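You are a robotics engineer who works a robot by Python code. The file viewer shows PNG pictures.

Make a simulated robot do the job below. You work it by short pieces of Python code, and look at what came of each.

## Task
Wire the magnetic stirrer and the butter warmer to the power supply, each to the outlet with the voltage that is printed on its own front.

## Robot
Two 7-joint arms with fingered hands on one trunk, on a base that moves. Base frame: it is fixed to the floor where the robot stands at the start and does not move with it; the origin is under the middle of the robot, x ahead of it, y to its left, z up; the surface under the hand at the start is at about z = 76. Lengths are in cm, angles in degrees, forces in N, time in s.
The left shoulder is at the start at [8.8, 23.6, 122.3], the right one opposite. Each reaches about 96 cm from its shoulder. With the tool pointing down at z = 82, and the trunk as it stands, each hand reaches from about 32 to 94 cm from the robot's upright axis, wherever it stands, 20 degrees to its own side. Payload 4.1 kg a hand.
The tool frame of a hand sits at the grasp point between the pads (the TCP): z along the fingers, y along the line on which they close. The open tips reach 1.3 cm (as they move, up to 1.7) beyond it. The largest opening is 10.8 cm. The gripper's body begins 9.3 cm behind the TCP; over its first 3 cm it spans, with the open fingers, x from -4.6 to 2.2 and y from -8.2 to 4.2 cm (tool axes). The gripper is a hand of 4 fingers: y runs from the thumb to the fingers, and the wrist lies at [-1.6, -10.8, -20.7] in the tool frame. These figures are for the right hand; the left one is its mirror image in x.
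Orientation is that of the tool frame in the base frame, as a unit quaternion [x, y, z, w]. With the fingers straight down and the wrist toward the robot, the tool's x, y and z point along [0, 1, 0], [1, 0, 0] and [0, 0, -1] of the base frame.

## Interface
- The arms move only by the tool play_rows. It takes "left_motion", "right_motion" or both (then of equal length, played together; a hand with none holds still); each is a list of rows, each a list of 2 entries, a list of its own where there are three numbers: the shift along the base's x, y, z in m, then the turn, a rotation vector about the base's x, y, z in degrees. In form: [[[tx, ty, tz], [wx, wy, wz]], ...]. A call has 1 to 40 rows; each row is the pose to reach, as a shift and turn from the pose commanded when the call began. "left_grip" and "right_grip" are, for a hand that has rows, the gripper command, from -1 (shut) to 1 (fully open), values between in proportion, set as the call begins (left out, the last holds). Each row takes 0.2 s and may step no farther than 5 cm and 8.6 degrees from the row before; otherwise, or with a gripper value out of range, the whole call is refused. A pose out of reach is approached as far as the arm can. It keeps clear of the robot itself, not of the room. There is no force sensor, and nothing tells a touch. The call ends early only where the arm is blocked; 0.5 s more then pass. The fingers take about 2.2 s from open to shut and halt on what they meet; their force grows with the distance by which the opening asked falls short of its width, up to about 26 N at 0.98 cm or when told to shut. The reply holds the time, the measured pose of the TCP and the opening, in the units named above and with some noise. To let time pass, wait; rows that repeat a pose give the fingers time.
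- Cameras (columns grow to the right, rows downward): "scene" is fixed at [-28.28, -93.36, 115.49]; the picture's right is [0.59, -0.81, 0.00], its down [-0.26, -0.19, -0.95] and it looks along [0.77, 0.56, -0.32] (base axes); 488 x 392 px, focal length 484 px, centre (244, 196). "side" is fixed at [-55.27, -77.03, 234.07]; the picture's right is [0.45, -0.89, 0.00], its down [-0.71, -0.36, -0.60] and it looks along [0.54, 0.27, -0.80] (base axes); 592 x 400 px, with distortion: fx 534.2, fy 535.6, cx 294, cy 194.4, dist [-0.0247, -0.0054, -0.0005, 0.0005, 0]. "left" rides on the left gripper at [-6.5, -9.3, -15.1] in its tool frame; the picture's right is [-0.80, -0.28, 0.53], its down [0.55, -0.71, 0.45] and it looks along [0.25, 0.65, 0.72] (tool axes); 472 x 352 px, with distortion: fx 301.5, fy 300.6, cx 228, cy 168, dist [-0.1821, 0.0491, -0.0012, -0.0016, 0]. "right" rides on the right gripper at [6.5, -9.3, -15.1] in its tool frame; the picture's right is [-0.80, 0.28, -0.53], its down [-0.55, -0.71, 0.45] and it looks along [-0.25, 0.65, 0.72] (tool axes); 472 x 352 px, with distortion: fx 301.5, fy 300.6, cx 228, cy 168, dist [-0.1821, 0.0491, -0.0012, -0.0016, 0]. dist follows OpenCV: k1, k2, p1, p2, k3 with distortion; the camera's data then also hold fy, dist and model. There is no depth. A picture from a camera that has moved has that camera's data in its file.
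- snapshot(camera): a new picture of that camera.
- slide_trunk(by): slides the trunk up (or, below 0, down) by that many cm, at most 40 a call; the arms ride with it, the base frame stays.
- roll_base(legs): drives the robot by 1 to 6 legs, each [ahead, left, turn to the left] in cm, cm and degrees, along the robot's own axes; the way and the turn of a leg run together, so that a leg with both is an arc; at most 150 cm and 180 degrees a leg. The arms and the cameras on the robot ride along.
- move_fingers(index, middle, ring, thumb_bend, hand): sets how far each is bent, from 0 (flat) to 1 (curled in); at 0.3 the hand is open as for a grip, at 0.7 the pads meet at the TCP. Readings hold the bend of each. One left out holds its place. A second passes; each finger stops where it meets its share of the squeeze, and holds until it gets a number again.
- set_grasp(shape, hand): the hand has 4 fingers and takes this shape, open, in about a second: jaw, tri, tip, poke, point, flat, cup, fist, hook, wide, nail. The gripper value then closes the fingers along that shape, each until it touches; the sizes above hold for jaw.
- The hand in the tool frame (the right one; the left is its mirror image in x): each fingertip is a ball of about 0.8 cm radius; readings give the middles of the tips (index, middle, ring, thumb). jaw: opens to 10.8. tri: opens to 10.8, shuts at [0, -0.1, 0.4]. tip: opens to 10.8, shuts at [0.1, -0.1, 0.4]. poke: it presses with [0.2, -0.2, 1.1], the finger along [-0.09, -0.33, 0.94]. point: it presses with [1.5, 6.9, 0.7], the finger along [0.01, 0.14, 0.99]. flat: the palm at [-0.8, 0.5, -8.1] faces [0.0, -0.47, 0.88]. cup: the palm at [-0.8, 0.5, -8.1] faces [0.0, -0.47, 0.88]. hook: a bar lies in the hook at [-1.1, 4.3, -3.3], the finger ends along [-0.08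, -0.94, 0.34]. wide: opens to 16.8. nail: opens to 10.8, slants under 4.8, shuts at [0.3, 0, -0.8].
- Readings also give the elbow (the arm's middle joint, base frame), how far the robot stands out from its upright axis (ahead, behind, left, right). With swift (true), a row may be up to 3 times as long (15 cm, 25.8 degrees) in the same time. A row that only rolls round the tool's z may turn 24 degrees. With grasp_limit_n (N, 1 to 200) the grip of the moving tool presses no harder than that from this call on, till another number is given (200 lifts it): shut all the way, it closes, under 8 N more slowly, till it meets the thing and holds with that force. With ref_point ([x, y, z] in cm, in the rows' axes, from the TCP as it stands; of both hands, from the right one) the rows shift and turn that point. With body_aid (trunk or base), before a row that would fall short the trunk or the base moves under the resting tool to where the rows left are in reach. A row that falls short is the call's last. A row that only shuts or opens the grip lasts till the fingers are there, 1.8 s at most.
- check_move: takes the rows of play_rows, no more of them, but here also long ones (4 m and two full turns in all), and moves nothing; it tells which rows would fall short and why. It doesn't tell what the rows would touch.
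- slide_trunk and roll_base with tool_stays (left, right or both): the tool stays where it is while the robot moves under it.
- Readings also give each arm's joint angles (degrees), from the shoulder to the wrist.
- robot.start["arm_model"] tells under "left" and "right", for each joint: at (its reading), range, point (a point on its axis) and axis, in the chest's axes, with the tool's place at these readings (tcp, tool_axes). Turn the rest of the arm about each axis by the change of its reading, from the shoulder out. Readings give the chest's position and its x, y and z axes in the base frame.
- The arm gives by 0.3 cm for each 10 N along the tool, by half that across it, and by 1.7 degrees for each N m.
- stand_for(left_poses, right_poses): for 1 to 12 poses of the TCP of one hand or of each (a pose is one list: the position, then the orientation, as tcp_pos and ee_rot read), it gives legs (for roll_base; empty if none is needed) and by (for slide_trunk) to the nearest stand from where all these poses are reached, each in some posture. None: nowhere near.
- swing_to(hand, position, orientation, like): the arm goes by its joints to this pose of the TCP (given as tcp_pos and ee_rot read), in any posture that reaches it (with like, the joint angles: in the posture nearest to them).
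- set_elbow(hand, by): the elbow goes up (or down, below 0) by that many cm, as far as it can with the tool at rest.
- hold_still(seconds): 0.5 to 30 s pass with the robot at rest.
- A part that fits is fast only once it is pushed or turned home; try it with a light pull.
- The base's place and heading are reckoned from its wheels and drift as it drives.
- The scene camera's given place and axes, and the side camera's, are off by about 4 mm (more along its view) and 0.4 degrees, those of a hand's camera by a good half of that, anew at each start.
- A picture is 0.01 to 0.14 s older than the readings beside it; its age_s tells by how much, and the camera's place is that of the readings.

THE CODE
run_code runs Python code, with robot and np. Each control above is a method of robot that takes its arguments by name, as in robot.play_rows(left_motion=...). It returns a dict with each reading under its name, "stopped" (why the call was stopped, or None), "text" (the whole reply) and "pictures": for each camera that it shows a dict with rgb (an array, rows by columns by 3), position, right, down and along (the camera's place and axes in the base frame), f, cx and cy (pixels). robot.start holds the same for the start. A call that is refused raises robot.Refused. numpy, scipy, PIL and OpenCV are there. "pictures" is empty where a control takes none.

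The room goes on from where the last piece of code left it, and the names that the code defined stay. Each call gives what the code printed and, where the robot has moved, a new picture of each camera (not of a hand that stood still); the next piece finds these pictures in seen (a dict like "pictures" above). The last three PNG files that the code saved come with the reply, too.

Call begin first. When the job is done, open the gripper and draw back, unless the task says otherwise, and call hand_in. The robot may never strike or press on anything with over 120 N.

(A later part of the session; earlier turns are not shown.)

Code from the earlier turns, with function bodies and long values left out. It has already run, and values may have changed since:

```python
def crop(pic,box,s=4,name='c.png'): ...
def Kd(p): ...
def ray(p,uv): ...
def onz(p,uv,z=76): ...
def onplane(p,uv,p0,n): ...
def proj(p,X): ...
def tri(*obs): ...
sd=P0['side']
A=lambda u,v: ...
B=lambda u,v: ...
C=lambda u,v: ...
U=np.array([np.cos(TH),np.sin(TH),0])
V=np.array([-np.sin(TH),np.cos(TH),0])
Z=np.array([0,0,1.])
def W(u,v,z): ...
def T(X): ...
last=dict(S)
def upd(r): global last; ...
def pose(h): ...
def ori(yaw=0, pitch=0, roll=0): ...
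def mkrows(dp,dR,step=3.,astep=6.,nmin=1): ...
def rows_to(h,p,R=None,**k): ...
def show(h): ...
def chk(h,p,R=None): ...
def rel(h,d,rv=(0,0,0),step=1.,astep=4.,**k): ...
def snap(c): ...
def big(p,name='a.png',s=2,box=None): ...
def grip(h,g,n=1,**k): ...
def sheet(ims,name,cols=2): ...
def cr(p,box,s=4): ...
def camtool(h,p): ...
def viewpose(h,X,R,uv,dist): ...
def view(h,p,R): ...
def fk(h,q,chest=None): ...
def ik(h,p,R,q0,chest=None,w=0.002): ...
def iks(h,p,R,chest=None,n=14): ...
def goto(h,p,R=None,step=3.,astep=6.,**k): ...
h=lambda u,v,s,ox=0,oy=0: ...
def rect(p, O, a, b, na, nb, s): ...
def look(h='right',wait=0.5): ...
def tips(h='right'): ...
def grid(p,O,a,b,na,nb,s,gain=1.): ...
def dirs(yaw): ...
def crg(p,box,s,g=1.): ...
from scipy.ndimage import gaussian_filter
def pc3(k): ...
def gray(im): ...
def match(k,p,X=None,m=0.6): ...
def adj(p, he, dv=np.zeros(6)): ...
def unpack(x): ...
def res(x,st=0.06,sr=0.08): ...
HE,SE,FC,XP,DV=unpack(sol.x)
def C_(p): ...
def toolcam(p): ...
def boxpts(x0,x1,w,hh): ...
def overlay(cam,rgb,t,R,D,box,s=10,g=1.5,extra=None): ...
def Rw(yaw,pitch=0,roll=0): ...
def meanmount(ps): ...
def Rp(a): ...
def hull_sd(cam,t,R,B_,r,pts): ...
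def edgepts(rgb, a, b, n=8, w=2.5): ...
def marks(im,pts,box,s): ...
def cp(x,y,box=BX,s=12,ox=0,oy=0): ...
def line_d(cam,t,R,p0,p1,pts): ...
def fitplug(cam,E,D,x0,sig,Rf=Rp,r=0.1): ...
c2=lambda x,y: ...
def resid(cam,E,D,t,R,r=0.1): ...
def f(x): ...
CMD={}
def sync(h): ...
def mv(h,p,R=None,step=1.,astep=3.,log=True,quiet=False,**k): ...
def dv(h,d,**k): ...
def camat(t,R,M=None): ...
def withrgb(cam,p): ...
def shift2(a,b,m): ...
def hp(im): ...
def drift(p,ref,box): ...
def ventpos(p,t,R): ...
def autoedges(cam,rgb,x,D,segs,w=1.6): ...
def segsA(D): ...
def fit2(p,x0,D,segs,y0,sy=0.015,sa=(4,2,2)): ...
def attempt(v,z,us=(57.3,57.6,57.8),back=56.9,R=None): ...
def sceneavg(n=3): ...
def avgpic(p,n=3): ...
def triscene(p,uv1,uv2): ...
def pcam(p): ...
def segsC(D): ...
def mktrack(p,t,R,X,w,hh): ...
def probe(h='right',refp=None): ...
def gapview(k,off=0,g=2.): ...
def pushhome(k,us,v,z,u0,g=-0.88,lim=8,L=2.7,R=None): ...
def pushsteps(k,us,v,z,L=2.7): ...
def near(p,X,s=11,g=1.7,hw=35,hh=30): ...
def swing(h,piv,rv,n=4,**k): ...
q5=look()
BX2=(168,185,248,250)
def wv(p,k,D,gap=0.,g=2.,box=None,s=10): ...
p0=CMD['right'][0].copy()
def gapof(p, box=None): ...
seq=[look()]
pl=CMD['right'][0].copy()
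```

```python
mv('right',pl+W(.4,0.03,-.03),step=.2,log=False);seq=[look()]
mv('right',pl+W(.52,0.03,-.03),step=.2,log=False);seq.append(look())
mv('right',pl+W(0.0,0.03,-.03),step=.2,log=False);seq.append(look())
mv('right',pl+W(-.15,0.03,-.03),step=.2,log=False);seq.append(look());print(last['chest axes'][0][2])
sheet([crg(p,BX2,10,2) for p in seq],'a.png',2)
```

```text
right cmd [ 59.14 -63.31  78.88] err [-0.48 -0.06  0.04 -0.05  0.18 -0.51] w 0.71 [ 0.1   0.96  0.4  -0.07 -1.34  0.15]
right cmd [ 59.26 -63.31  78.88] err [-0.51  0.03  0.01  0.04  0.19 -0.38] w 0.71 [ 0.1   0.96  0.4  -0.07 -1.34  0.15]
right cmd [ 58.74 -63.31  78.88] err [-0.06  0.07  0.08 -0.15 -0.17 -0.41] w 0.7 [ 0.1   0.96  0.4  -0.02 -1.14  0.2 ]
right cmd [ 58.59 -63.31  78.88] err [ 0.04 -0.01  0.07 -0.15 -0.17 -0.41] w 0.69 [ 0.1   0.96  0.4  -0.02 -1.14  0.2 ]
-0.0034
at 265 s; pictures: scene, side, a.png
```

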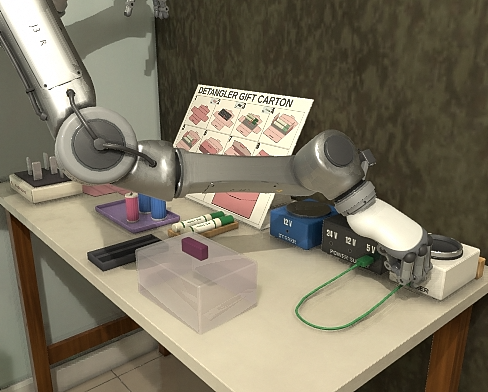

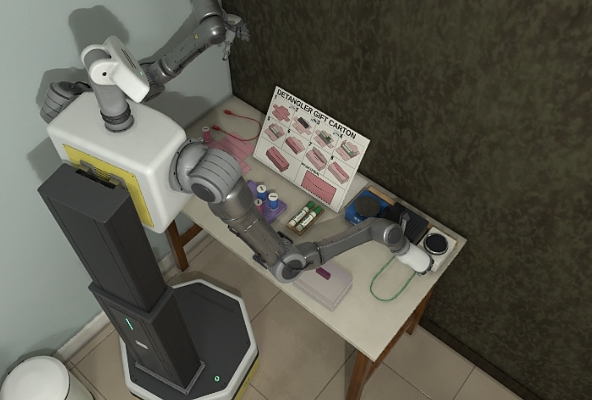

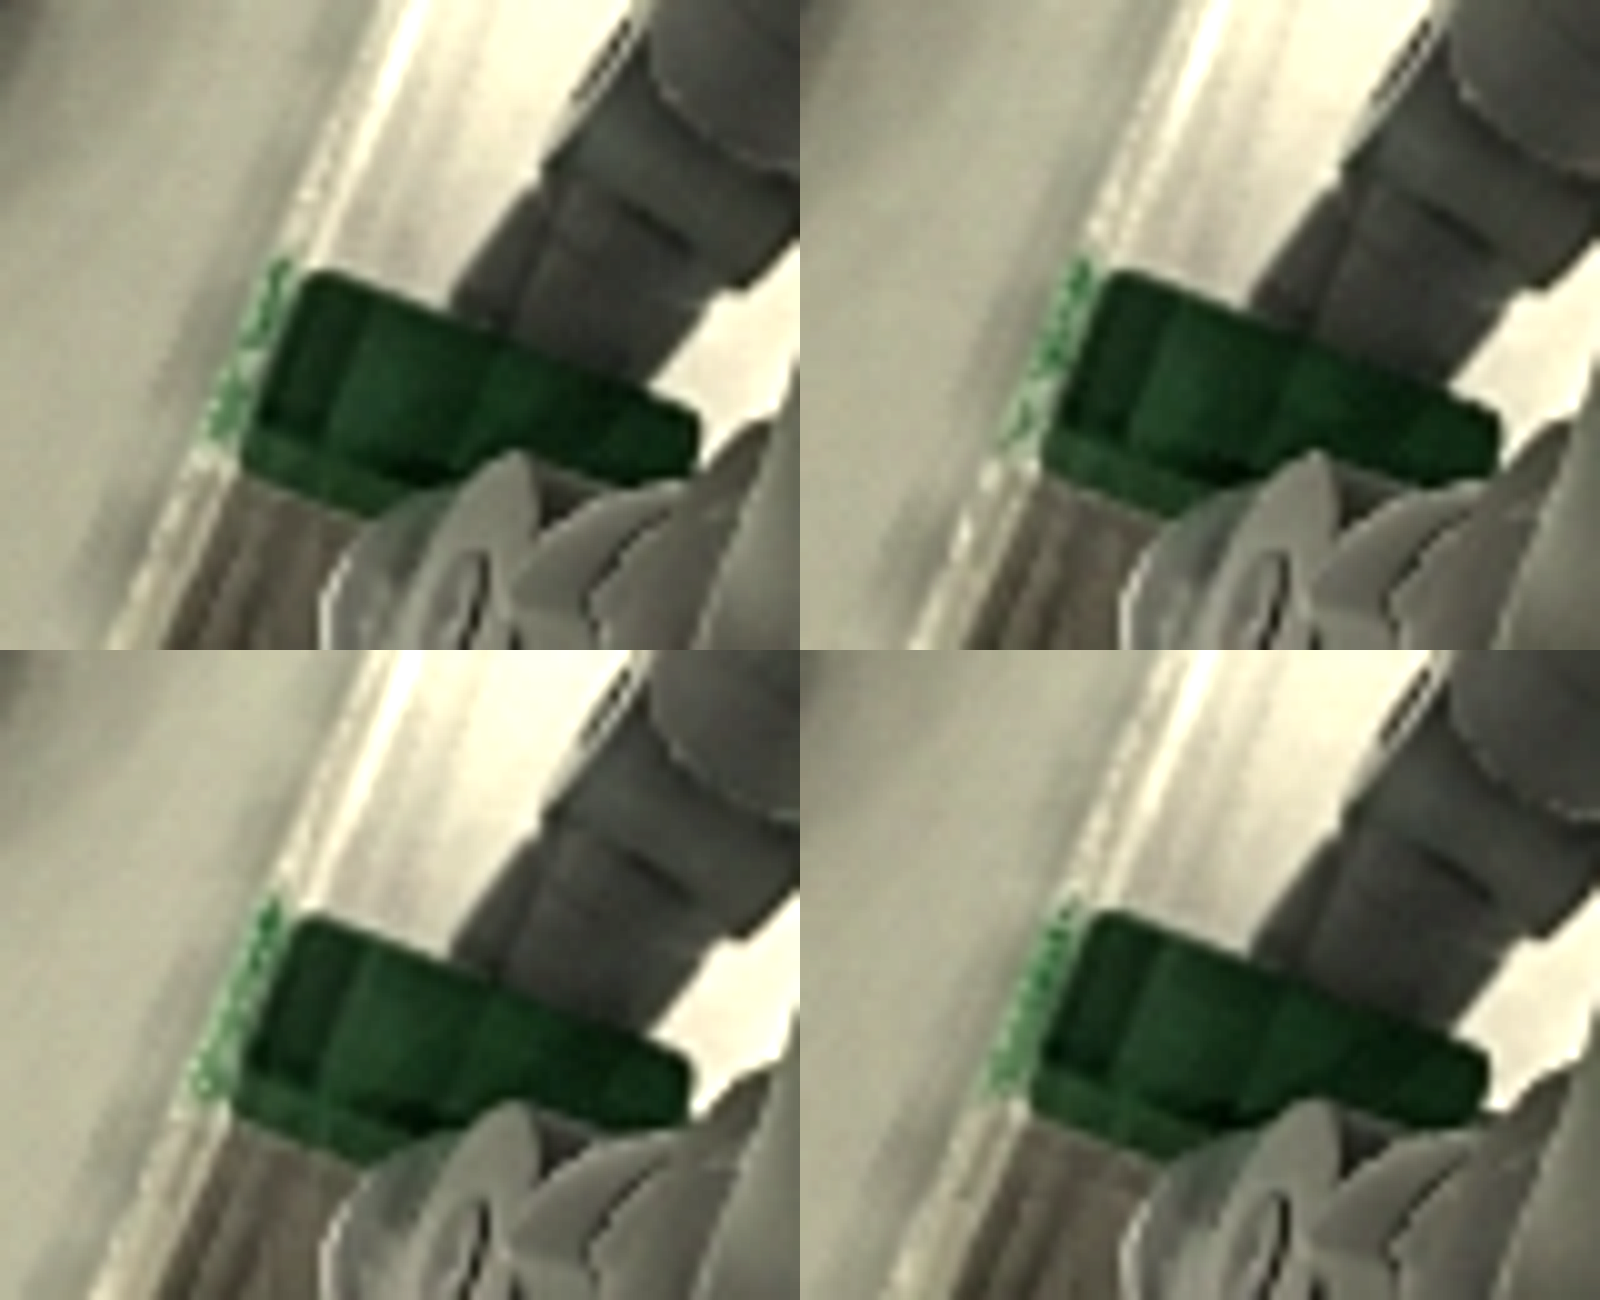

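```python
mv('right',pl+W(.3,0.03,-.03),step=.2,log=False);mv('right',pl+W(0.05,0.03,-.03),step=.2,log=False)
grip('right',-0.4,n=4)
dv('right',(-1,0,0.5),step=.5);dv('right',(-0.5,0,3.5),step=1)
mv('right',W(58.2,-54.6,83),ori(-90,20),step=1.5)
mv('right',W(58.6,-54.62,79.08),step=.7);seq=[look()]
grip('right',-1,n=4,grasp_limit_n=8);grip('right',-1,n=3,grasp_limit_n=24);seq.append(look());print(tips()[[0,3]])
pl=CMD['right'][0].copy()
for d in (.25,.5,.62,0,-.18):
    mv('right',pl+W(d,0,0),step=.2,log=False);seq.append(look());print(last['chest axes'][0][2])
sheet([crg(p,BX2,6,2.5) for p in seq],'a.png',4)
```

```text
right cmd [ 59.04 -63.31  78.88] err [-0.39  0.02  0.03 -0.17  0.06 -0.42] w 0.66 [ 0.1   0.96  0.4  -0.02 -1.14  0.2 ]
right cmd [ 58.79 -63.31  78.88] err [-0.16  0.04  0.08 -0.08  0.07 -0.29] w 0.66 [ 0.1   0.96  0.4  -0.02 -1.14  0.2 ]
right w 3.2 [[-0.03, 2.35, 0.46], [-0.86, -0.47, -5.22], [-2.7, -0.78, -5.96], [-0.25, -2.49, 0.31]] [0.57, 0.93, 0.95, 0.59]
right cmd [ 57.79 -63.31  79.38] err [-0.02  0.07 -0.05 -0.06  0.07 -0.4 ] w 3.2 [-0.03  2.35  0.46 -0.25 -2.49  0.31]
right cmd [ 57.29 -63.31  82.88] err [ 0.02  0.04  0.17 -0.16 -0.05 -0.42] w 3.2 [-0.03  2.35  0.46 -0.25 -2.49  0.31]
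right cmd [ 58.2 -54.6  83. ] err [-0.15  0.15  0.16 -0.1   0.15 -0.43] w 3.2 [-0.03  2.35  0.46 -0.25 -2.49  0.31]
right cmd [ 58.6  -54.62  79.08] err [-0.17 -0.02 -0.01 -0.1   0.15 -0.43] w 3.2 [-0.03  2.35  0.46 -0.25 -2.49  0.31]
right w 1.28 [[0.17, 1.45, 0.45], [-0.84, -0.28, -6.03], [-2.73, -0.54, -6.96], [0.01, -1.43, 0.35]] [0.65, 0.99, 1.0, 0.66]
right w 1.17 [[0.16, 1.42, 0.43], [-0.94, -0.24, -6.31], [-2.73, -0.37, -7.1], [0.05, -1.28, 0.3]] [0.65, 1.0, 1.0, 0.66]
[[ 58.51 -56.03  78.71]
 [ 58.48 -53.31  78.79]]
right cmd [ 58.85 -54.62  79.08] err [-0.48  0.12  0.06 -0.1   0.15 -0.43] w 1.16 [ 0.06  1.44  0.4   0.05 -1.28  0.3 ]
-0.0027
right cmd [ 59.1  -54.62  79.08] err [-0.6   0.04  0.12 -0.11  0.4  -0.53] w 1.16 [ 0.09  1.35  0.4   0.05 -1.28  0.3 ]
-0.0023
right cmd [ 59.22 -54.62  79.08] err [-0.67  0.02  0.1  -0.11  0.4  -0.53] w 1.15 [ 0.09  1.35  0.4   0.05 -1.28  0.3 ]
-0.0019
right cmd [ 58.6  -54.62  79.08] err [-0.15  0.05  0.09  0.03  0.17 -0.52] w 1.15 [ 0.09  1.35  0.4   0.05 -1.28  0.3 ]
-0.0032
right cmd [ 58.42 -54.62  79.08] err [-0.05  0.11  0.02 -0.11  0.04 -0.32] w 1.15 [ 0.09  1.35  0.4   0.05 -1.28  0.3 ]
-0.0039
at 286 s; pictures: scene, right, side, a.png
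```

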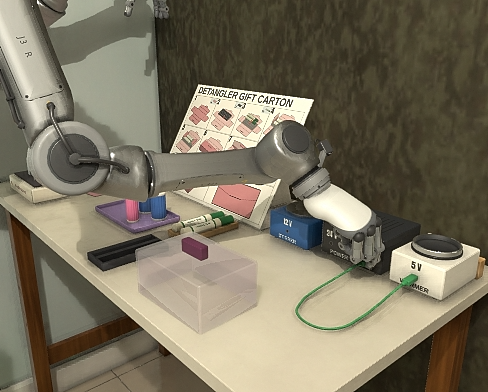

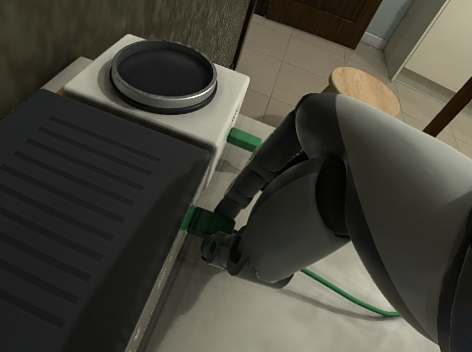

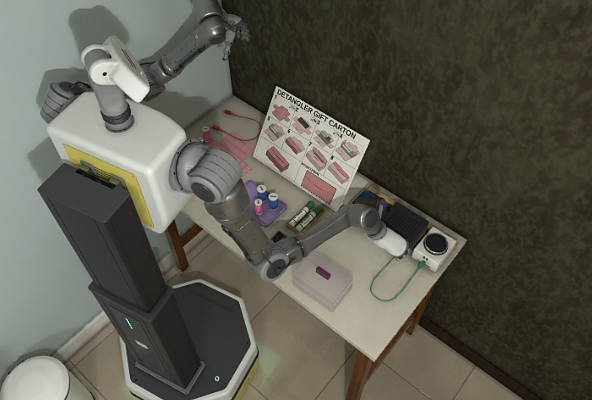

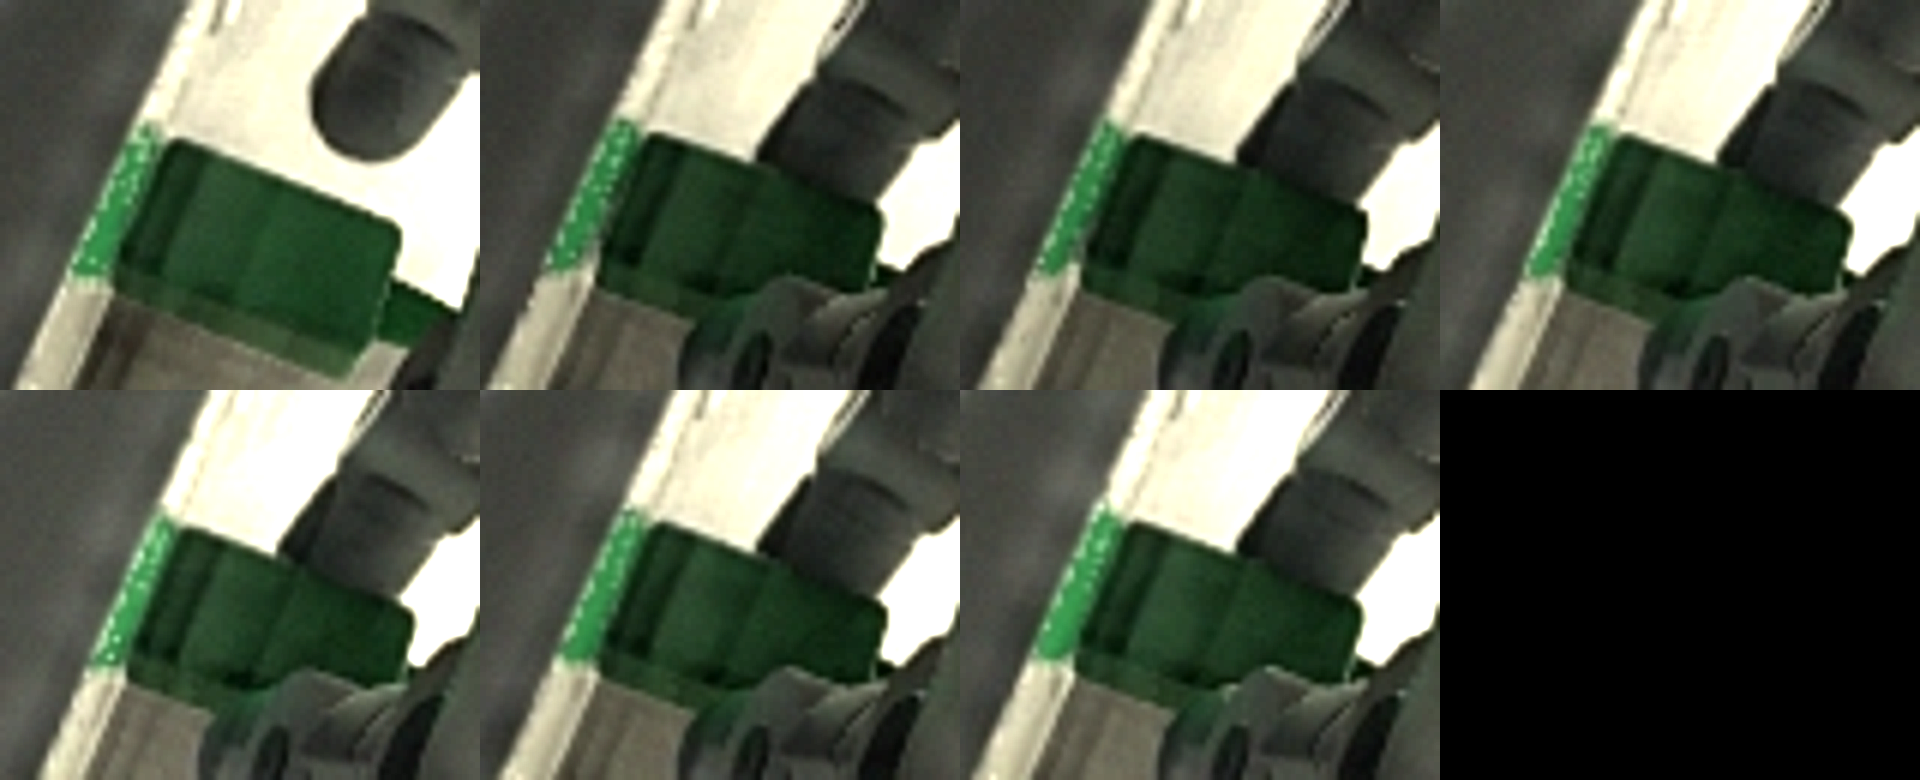

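```python
mv('right',pl+W(.3,0,0),step=.2,log=False,quiet=True);mv('right',pl+W(0,0,0),step=.2,log=False,quiet=True)
grip('right',-0.3,n=4)
dv('right',(-1,0,0.5),step=.5);dv('right',(-0.5,0,4),step=1)
mv('right',W(48,-66,96),ori(-90,20),step=2.5);show('right');show('left')
s_=snap('side');l_=snap('left')
sheet([cr(s_,(0,200,200,400),4),cr(s_,(130,60,330,260),4),cr(snap('scene'),(0,110,200,310),4),cr(l_,(200,152,400,352),4)],'a.png')
for uv in [(105,322),(62,352)]: print(T(onz(sd,uv,0)))
```

```text
right w 3.97 [[-0.04, 2.68, 0.4], [-0.94, -0.5, -5.09], [-2.67, -0.7, -6.06], [-0.26, -2.7, 0.32]] [0.55, 0.93, 0.95, 0.56]
right cmd [ 57.6  -54.62  79.58] err [ 0.01  0.02  0.08 -0.2   0.03 -0.45] w 3.97 [-0.04  2.68  0.4  -0.26 -2.7   0.32]
right cmd [ 57.1  -54.62  83.58] err [-0.18  0.02  0.16 -0.2   0.03 -0.45] w 3.97 [-0.04  2.68  0.4  -0.26 -2.7   0.32]
right cmd [ 48. -66.  96.] err [-0.13 -0.13  0.01 -0.13  0.04 -0.2 ] w 3.97 [-0.04  2.68  0.4  -0.26 -2.7   0.32]
right T [ 47.87 -66.13  96.01] base [ 31.77 -75.2   96.01] w 3.97 j [-9.3, 23.9, 38.5, 107.2, -3.6, -83.7, 75.4] elbow [ 12.38 -39.59 101.88] t 294.2
left T [ 64.61  22.38 120.92] base [ 67.99   7.27 120.92] w 10.75 j [54.9, 16.0, -28.1, 106.3, 20.5, -113.6, 47.9] elbow [ 34.64  35.66 117.54] t 294.2
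[-14.64  46.06   0.  ]
[-36.43  49.45  -0.  ]
at 294 s; pictures: scene, right, side, a.png
```

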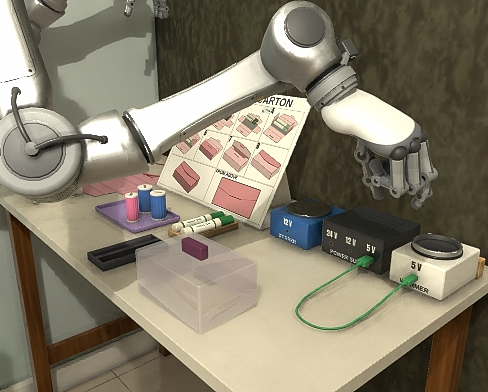

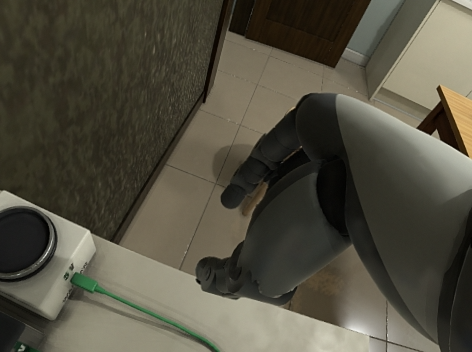

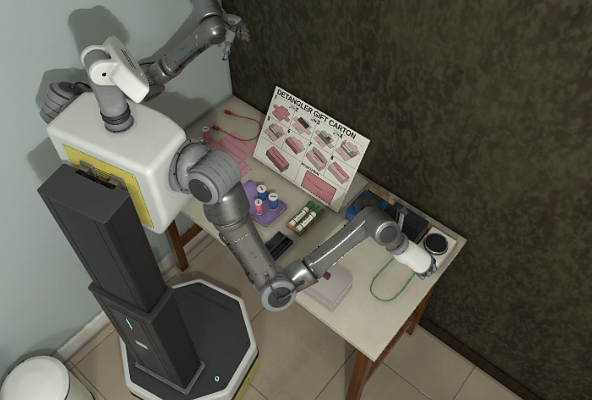

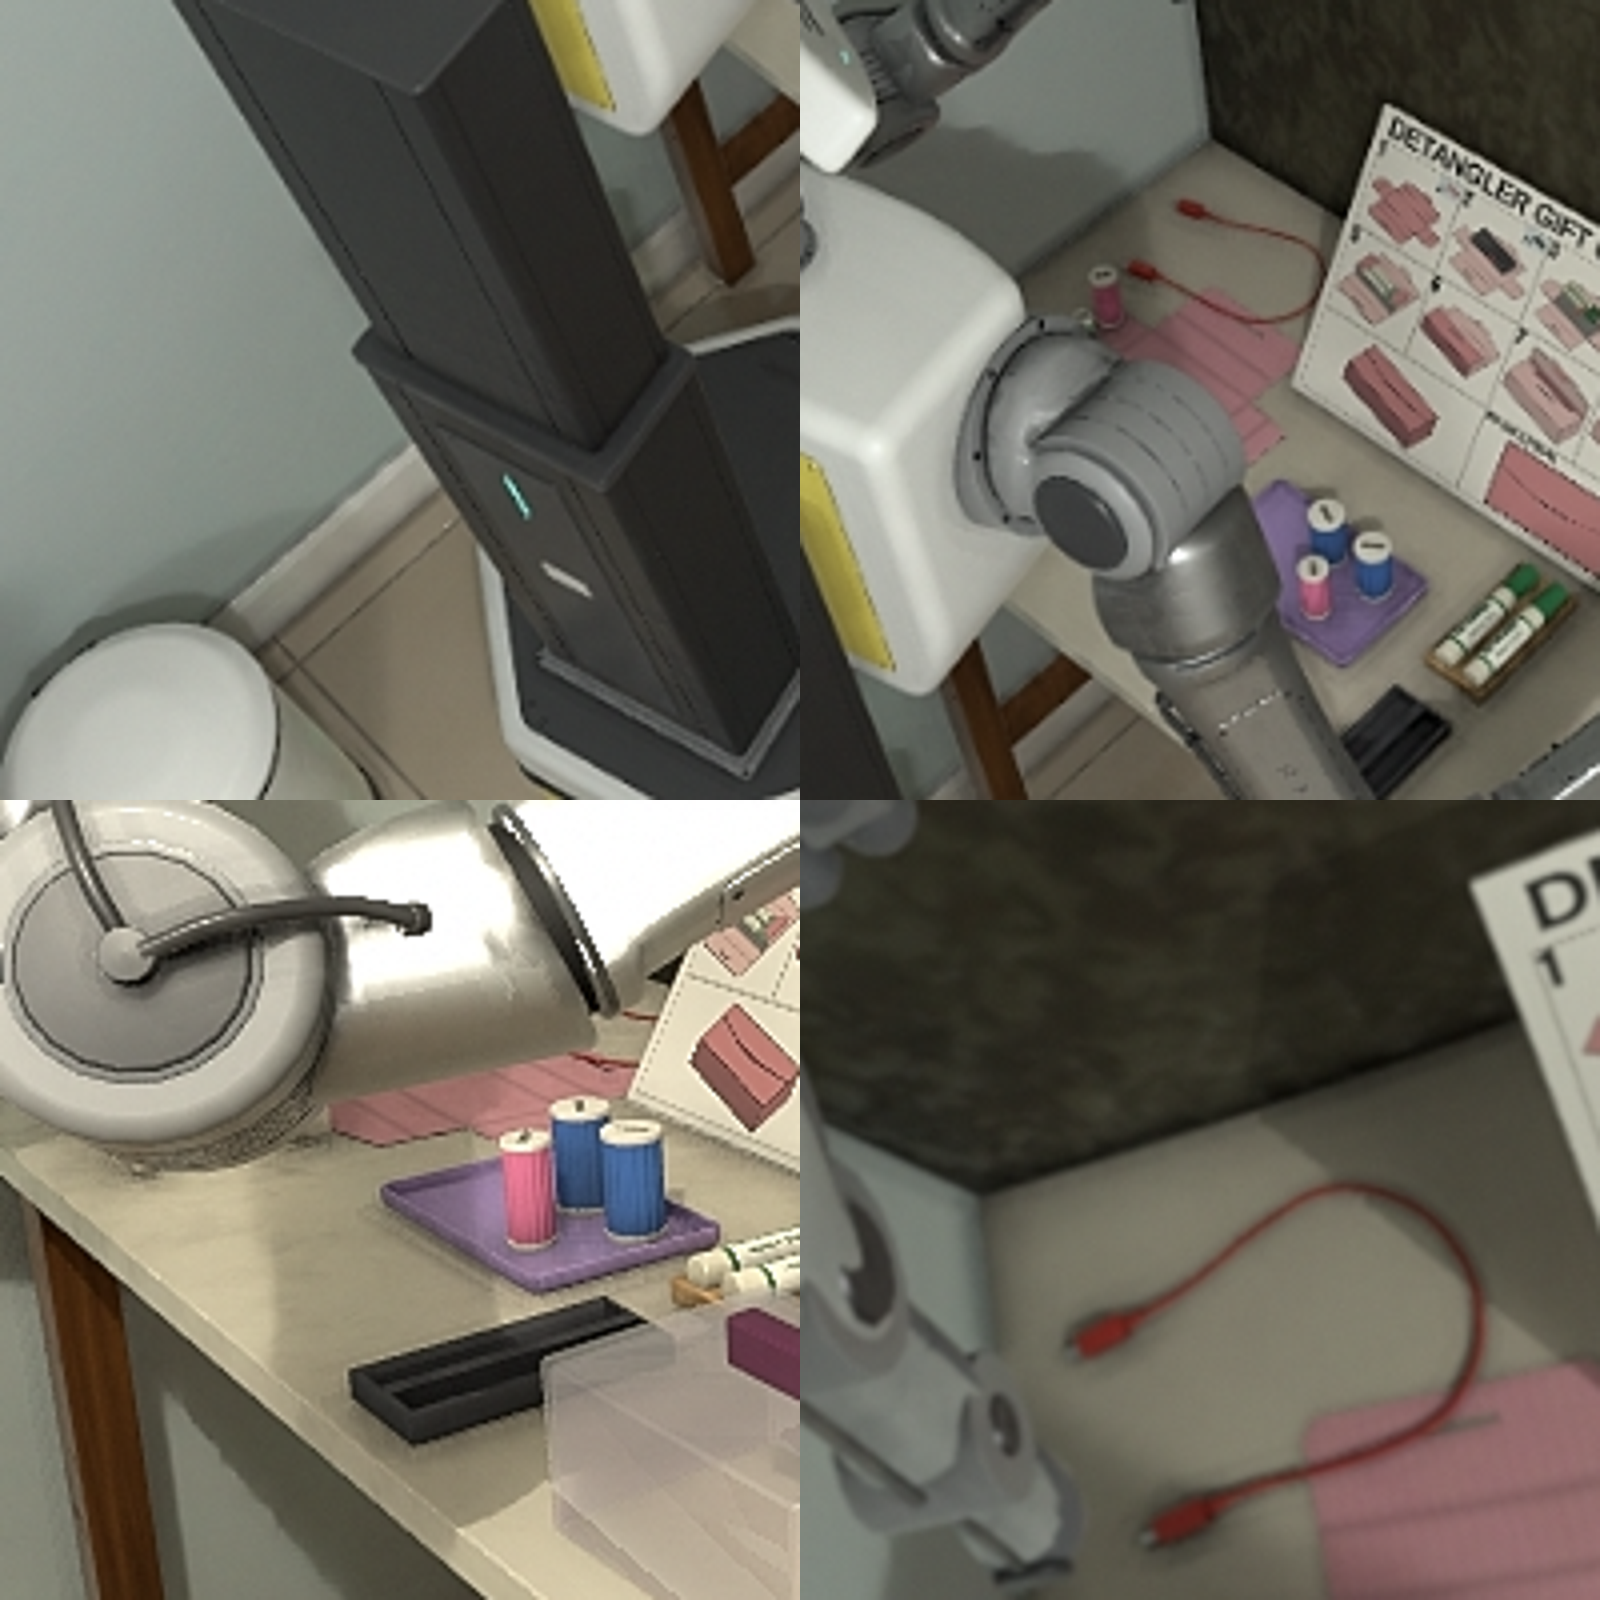

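```python
print(T(onz(sd,(68.75,360),0)),T(onz(sd,(110,322.5),0)))
d=-18*V
r=upd(robot.roll_base(legs=[[float(d[0]),float(d[1]),0]]));print(r['robot x, y, heading'],r['stands out'],r['chest position']);show('left');show('right')
sync('left');sync('right')
for p,R in [(W(62,30,92),ori(0)),(W(60.6,36,76.2),ori(0)),(W(60.6,36,76.2),ori(15))]:
    print(T(p));q,e,m=ik('left',p,R,np.array(last['left_joint angles']),w=0.05);print(q,e,m,T(fk('left',q)[2][[3,5]]));chk('left',p,R)
```

```text
[-36.67  44.03   0.  ] [-13.27  44.07   0.  ]
[-4.32, -17.76, -0.0] [76.1, 28.9, 34.2, 80.4] [-3.79, -18.11, 135.76]
left T [ 64.28   4.25 120.84] base [ 63.59 -10.32 120.84] w 10.75 j [54.9, 16.0, -28.1, 106.3, 20.5, -113.6, 47.9] elbow [ 34.24  17.76 117.56] t 296.4
right T [ 47.84 -84.22  96.01] base [ 27.67 -92.82  96.01] w 3.97 j [-9.2, 23.8, 38.5, 107.2, -3.7, -83.8, 75.4] elbow [ 12.09 -57.56 101.67] t 296.4
[62. 30. 92.]
[ 27.32  32.59 -20.14  85.56  33.41 -63.8   10.57] 0.005822916160205017 51.19906906869343 [[ 17.43  28.71 108.48]
 [ 51.17  31.61 112.7 ]]
every row is in reach
left fingertips at the last pose, as now bent (base frame): [[72.8, 13.1, 91.7], [73.4, 14.9, 91.7], [73.8, 16.7, 92.1], [61.3, 17.4, 91.9]]
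[60.6 36.  76.2]
[ 29.41  29.39 -25.29  54.39  44.08 -38.48  -6.68] 0.0156124521406308 52.390977933909994 [[ 19.29  26.76 108.06]
 [ 49.77  37.6   96.91]]
every row is in reach
left fingertips at the last pose, as now bent (base frame): [[72.8, 19.3, 75.9], [73.4, 21.1, 75.9], [73.8, 22.9, 76.3], [61.3, 23.6, 76.1]]
[60.6 36.  76.2]
[ 27.6   28.2  -27.87  56.36  25.56 -38.45  22.08] 0.009919376358600037 51.20443222394643 [[ 18.41  25.92 106.98]
 [ 49.72  34.75  96.9 ]]
every row is in reach
left fingertips at the last pose, as now bent (base frame): [[73.2, 20.9, 75.9], [73.3, 22.8, 75.9], [73.2, 24.6, 76.3], [61.0, 22.0, 76.1]]
at 296 s; pictures: scene, right, left, side
```

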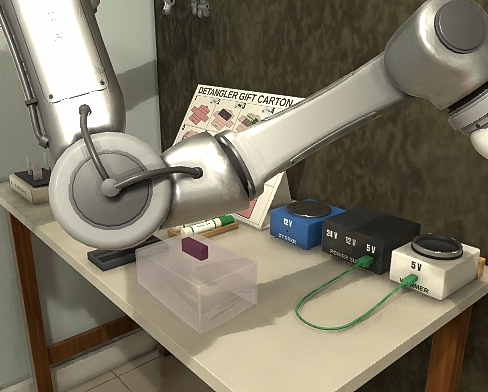

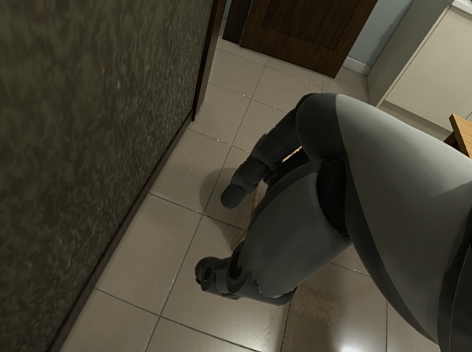

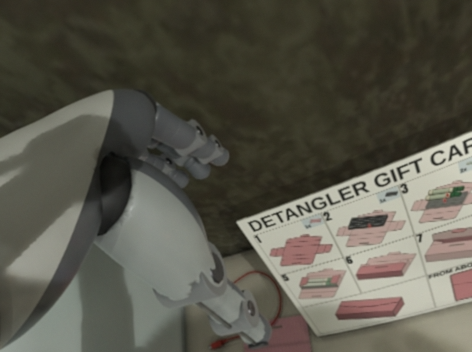

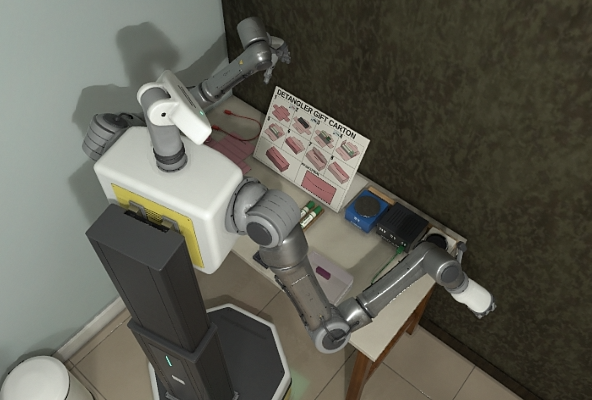

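```python
upd(robot.set_grasp(shape='nail',hand='left'));grip('left',-0.5,n=4,grasp_limit_n=5)
mv('left',W(58,26,112),ori(8),step=3,astep=5);show('left')
mv('left',W(57,29,92),ori(8),step=3);show('left')
l1=avgpic(look('left'))
sheet([crg(l1,(0,0,472,352),3,1.4)],'a.png',1)
```

```text
left w 2.86 [[-0.12, 2.21, -0.78], [0.98, -0.42, -5.09], [2.79, -0.77, -5.95], [0.0, -2.17, -0.96]] [0.68, 0.93, 0.95, 0.3]
left cmd [ 58.  26. 112.] err [-0.28 -0.01  0.1   0.04  0.25  0.06] w 2.86 [-0.21  2.23 -0.91  0.   -2.17 -0.96]
left T [ 57.72  25.99 112.1 ] base [ 62.09  12.34 112.1 ] w 2.86 j [33.2, 34.2, -11.6, 112.9, 31.9, -97.9, 27.0] elbow [ 20.01  30.41 111.68] t 302.7
left cmd [57. 29. 92.] err [-0.19  0.2   0.16  0.04  0.25  0.06] w 2.86 [-0.13  2.19 -0.88  0.   -2.17 -0.96]
left T [56.81 29.2  92.16] base [61.92 15.67 92.16] w 2.86 j [19.0, 30.1, -16.1, 97.6, 23.3, -70.6, 19.6] elbow [ 12.62  27.19 105.46] t 305.1
at 306 s; pictures: scene, left, side, a.png
```

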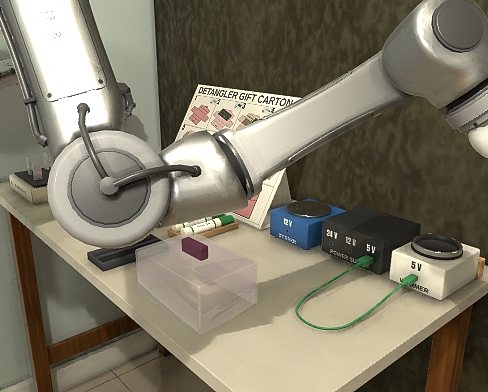

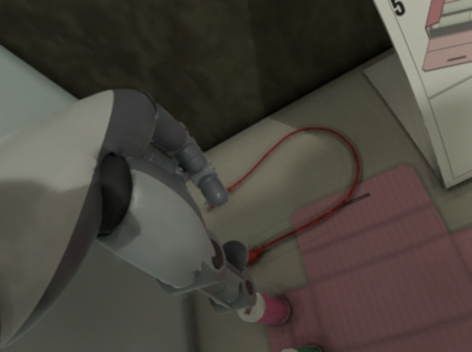

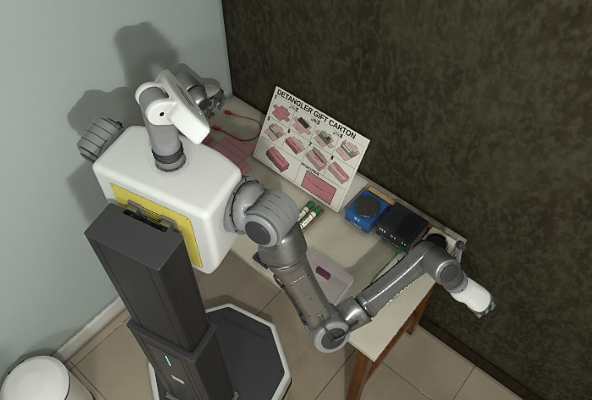

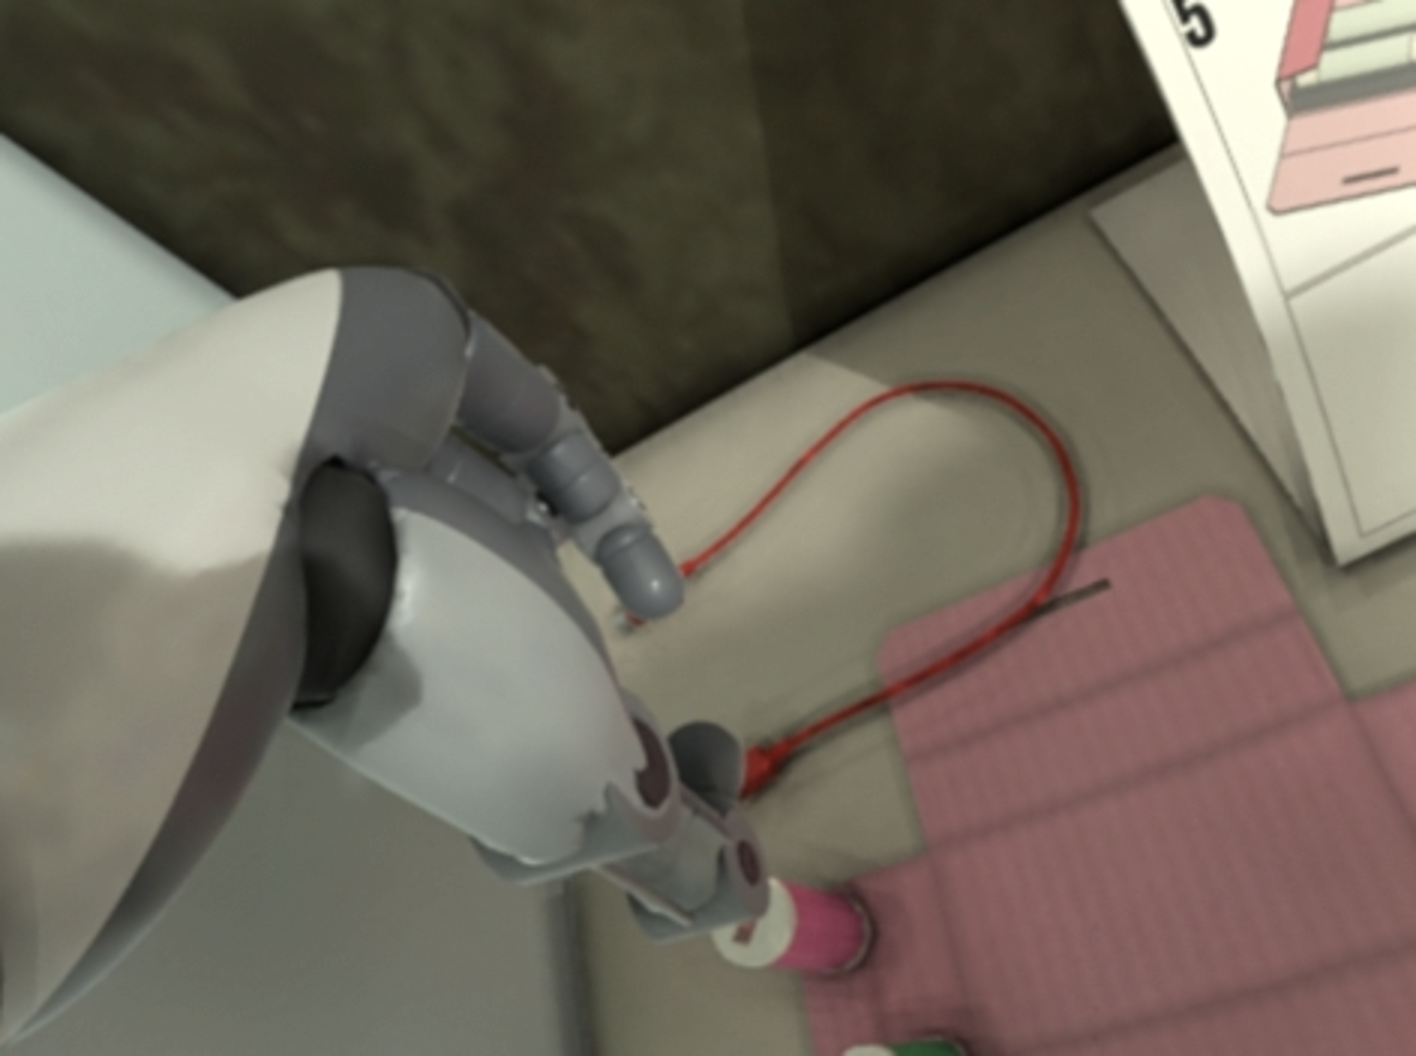

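```python
mv('left',W(60,35,89),ori(15),step=2);show('left')
l2=avgpic(look('left'))
sheet([grid(l2,W(63,31,76.6),-V,-U,16,15,30,1.5),grid(l1,W(63,31,76.6),-V,-U,16,15,30,1.5)],'a.png')
sheet([crg(l2,(200,130,400,352),5,1.5),cr(snap('side'),(150,40,290,180),7)],'b.png')
```

```text
left cmd [60. 35. 89.] err [ 0.05  0.2   0.31 -0.39  0.24 -0.22] w 2.86 [-0.13  2.19 -0.88  0.   -2.17 -0.96]
left T [60.05 35.2  89.31] base [66.43 20.79 89.31] w 2.86 j [23.7, 29.7, -14.4, 82.4, 23.1, -63.3, 19.4] elbow [ 15.7   27.55 106.58] t 306.8
at 307 s; pictures: scene, left, side, a.png, b.png
```

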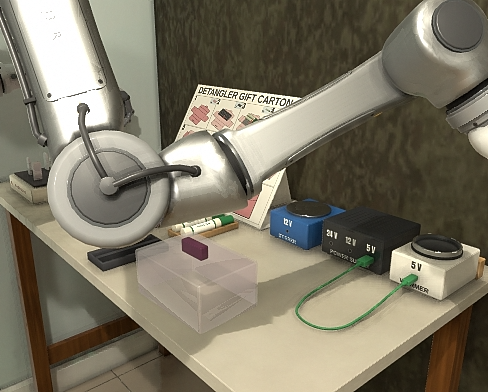

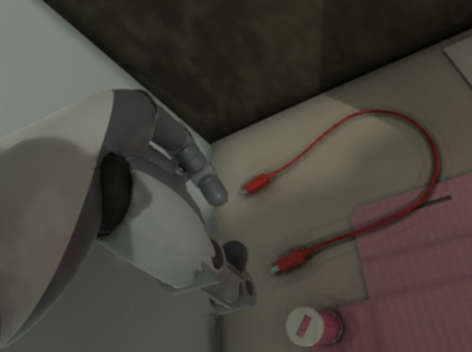

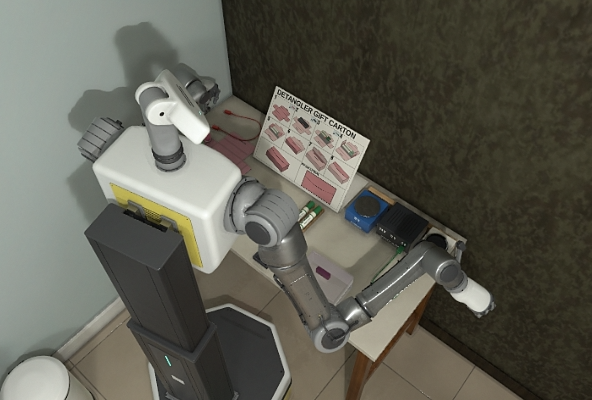

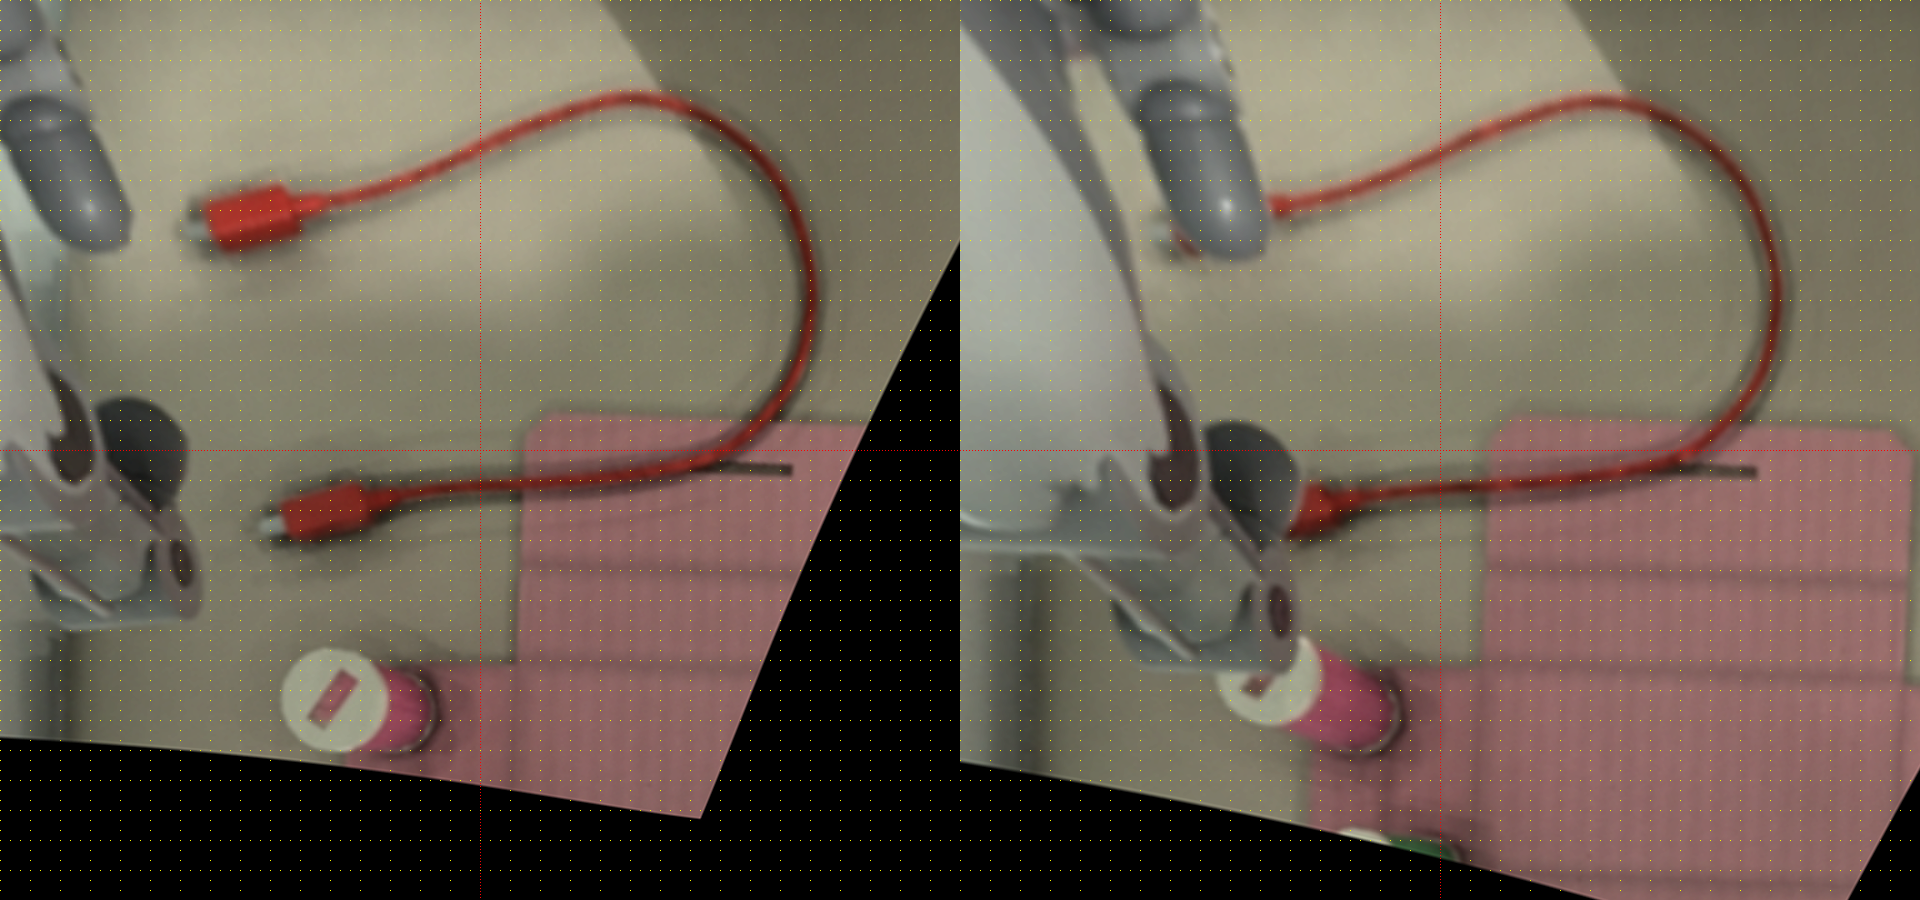

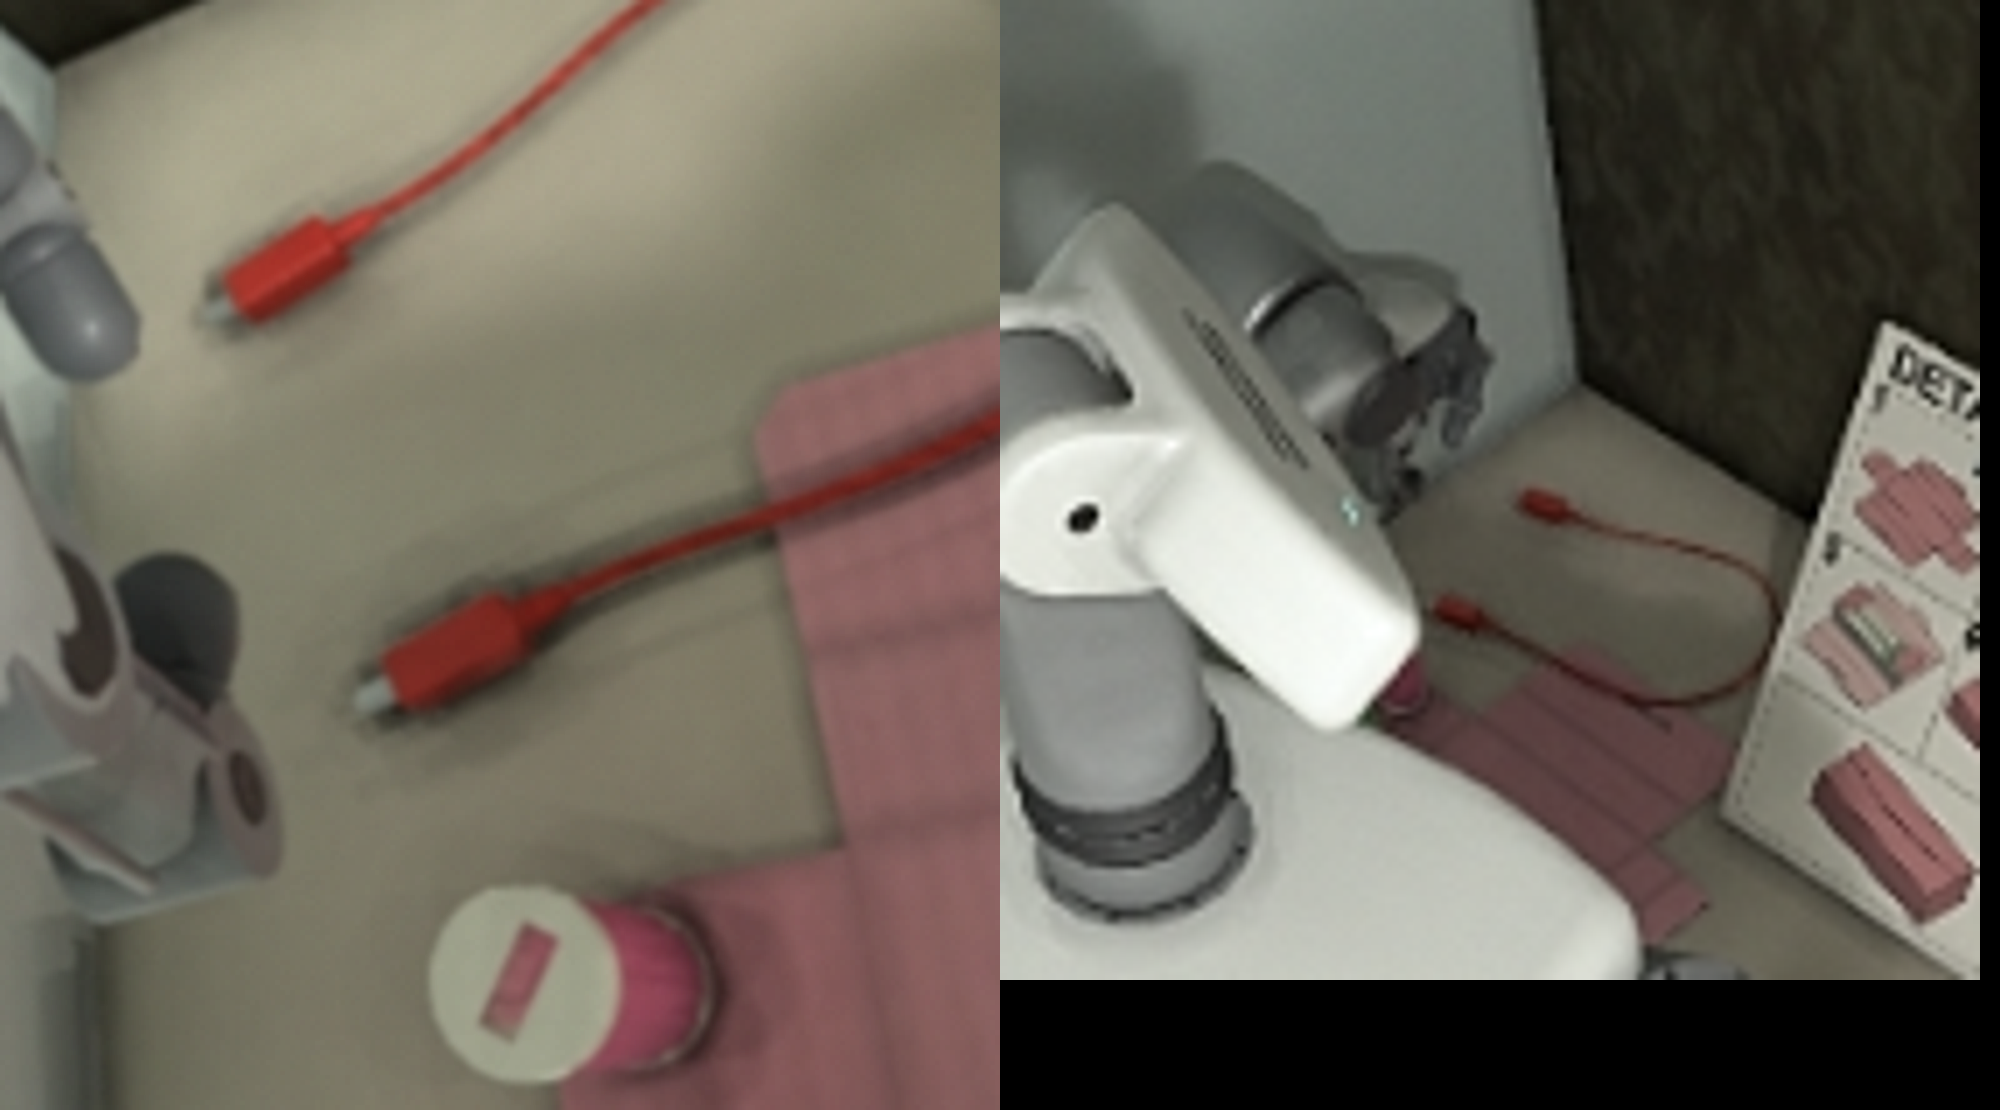

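```python
print('corner',T(onz(l2,(211,144))),'back edge',T(onz(l2,(320,95))),T(onz(l2,(400,58))),'left edge',T(onz(l2,(221,330))))
upd(robot.set_grasp(shape='tip',hand='left'));grip('left',-0.45,n=4)
Rg=ori(13,18);ball=W(70.87,38.3,76.87);pt=ball-Rg.apply([0,0,.38])
for n,x in dict(ringPIP=[4.6,4,-2.5],ringMCP=[5.1,4.2,-8],idxPIP=[-1,6.5,-4.5],wrist=[1.6,-10.8,-20.7],cam=[-6.5,-9.3,-15.1],thumb=[0,-5.5,-5],heel=[4.6,-8.2,-9.3]).items(): print(n,T(pt+Rg.apply(x)))
q,e,m=ik('left',pt,Rg,np.array(last['left_joint angles']),w=0.05);print(q,e,m,T(fk('left',q)[2][[3,5]]))
chk('left',pt,Rg)
```

```text
corner [80.2  45.05 76.  ] back edge [80.12 28.47 76.  ] [80.38 17.95 76.  ] left edge [55.44 45.   76.  ]
left w 3.08 [[0.02, 2.3, 0.46], [0.95, -0.34, -5.12], [2.62, -0.85, -6.03], [0.1, -2.24, 0.33]] [0.58, 0.93, 0.95, 0.58]
ringPIP [73.98 42.6  81.03]
ringMCP [74.45 41.45 86.42]
idxPIP [77.76 37.37 81.2 ]
wrist [61.47 31.01 97.41]
cam [64.28 25.52 89.58]
thumb [65.88 35.44 81.99]
heel [62.57 37.8  87.5 ]
[  58.83   19.29 -137.63   19.35   78.29  -13.17   60.47] 1.6201411400727344 9.36508365741156 [[ 32.5   19.61 115.78]
 [ 59.89  30.5   98.07]]
left hand would fall short: row 4 (row 4: the arm is stretched; short by 2.3 cm and 3.0 degrees; the last pose is in reach with the trunk moved by -15.0 cm; with body_aid the robot looks for a place from which the rows are in reach)
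left fingertips at the last pose, as now bent (base frame): [[80.0, 21.3, 76.7], [77.3, 20.4, 82.2], [76.9, 21.8, 83.6], [75.4, 21.4, 76.8]]
at 311 s; pictures: scene, side
```

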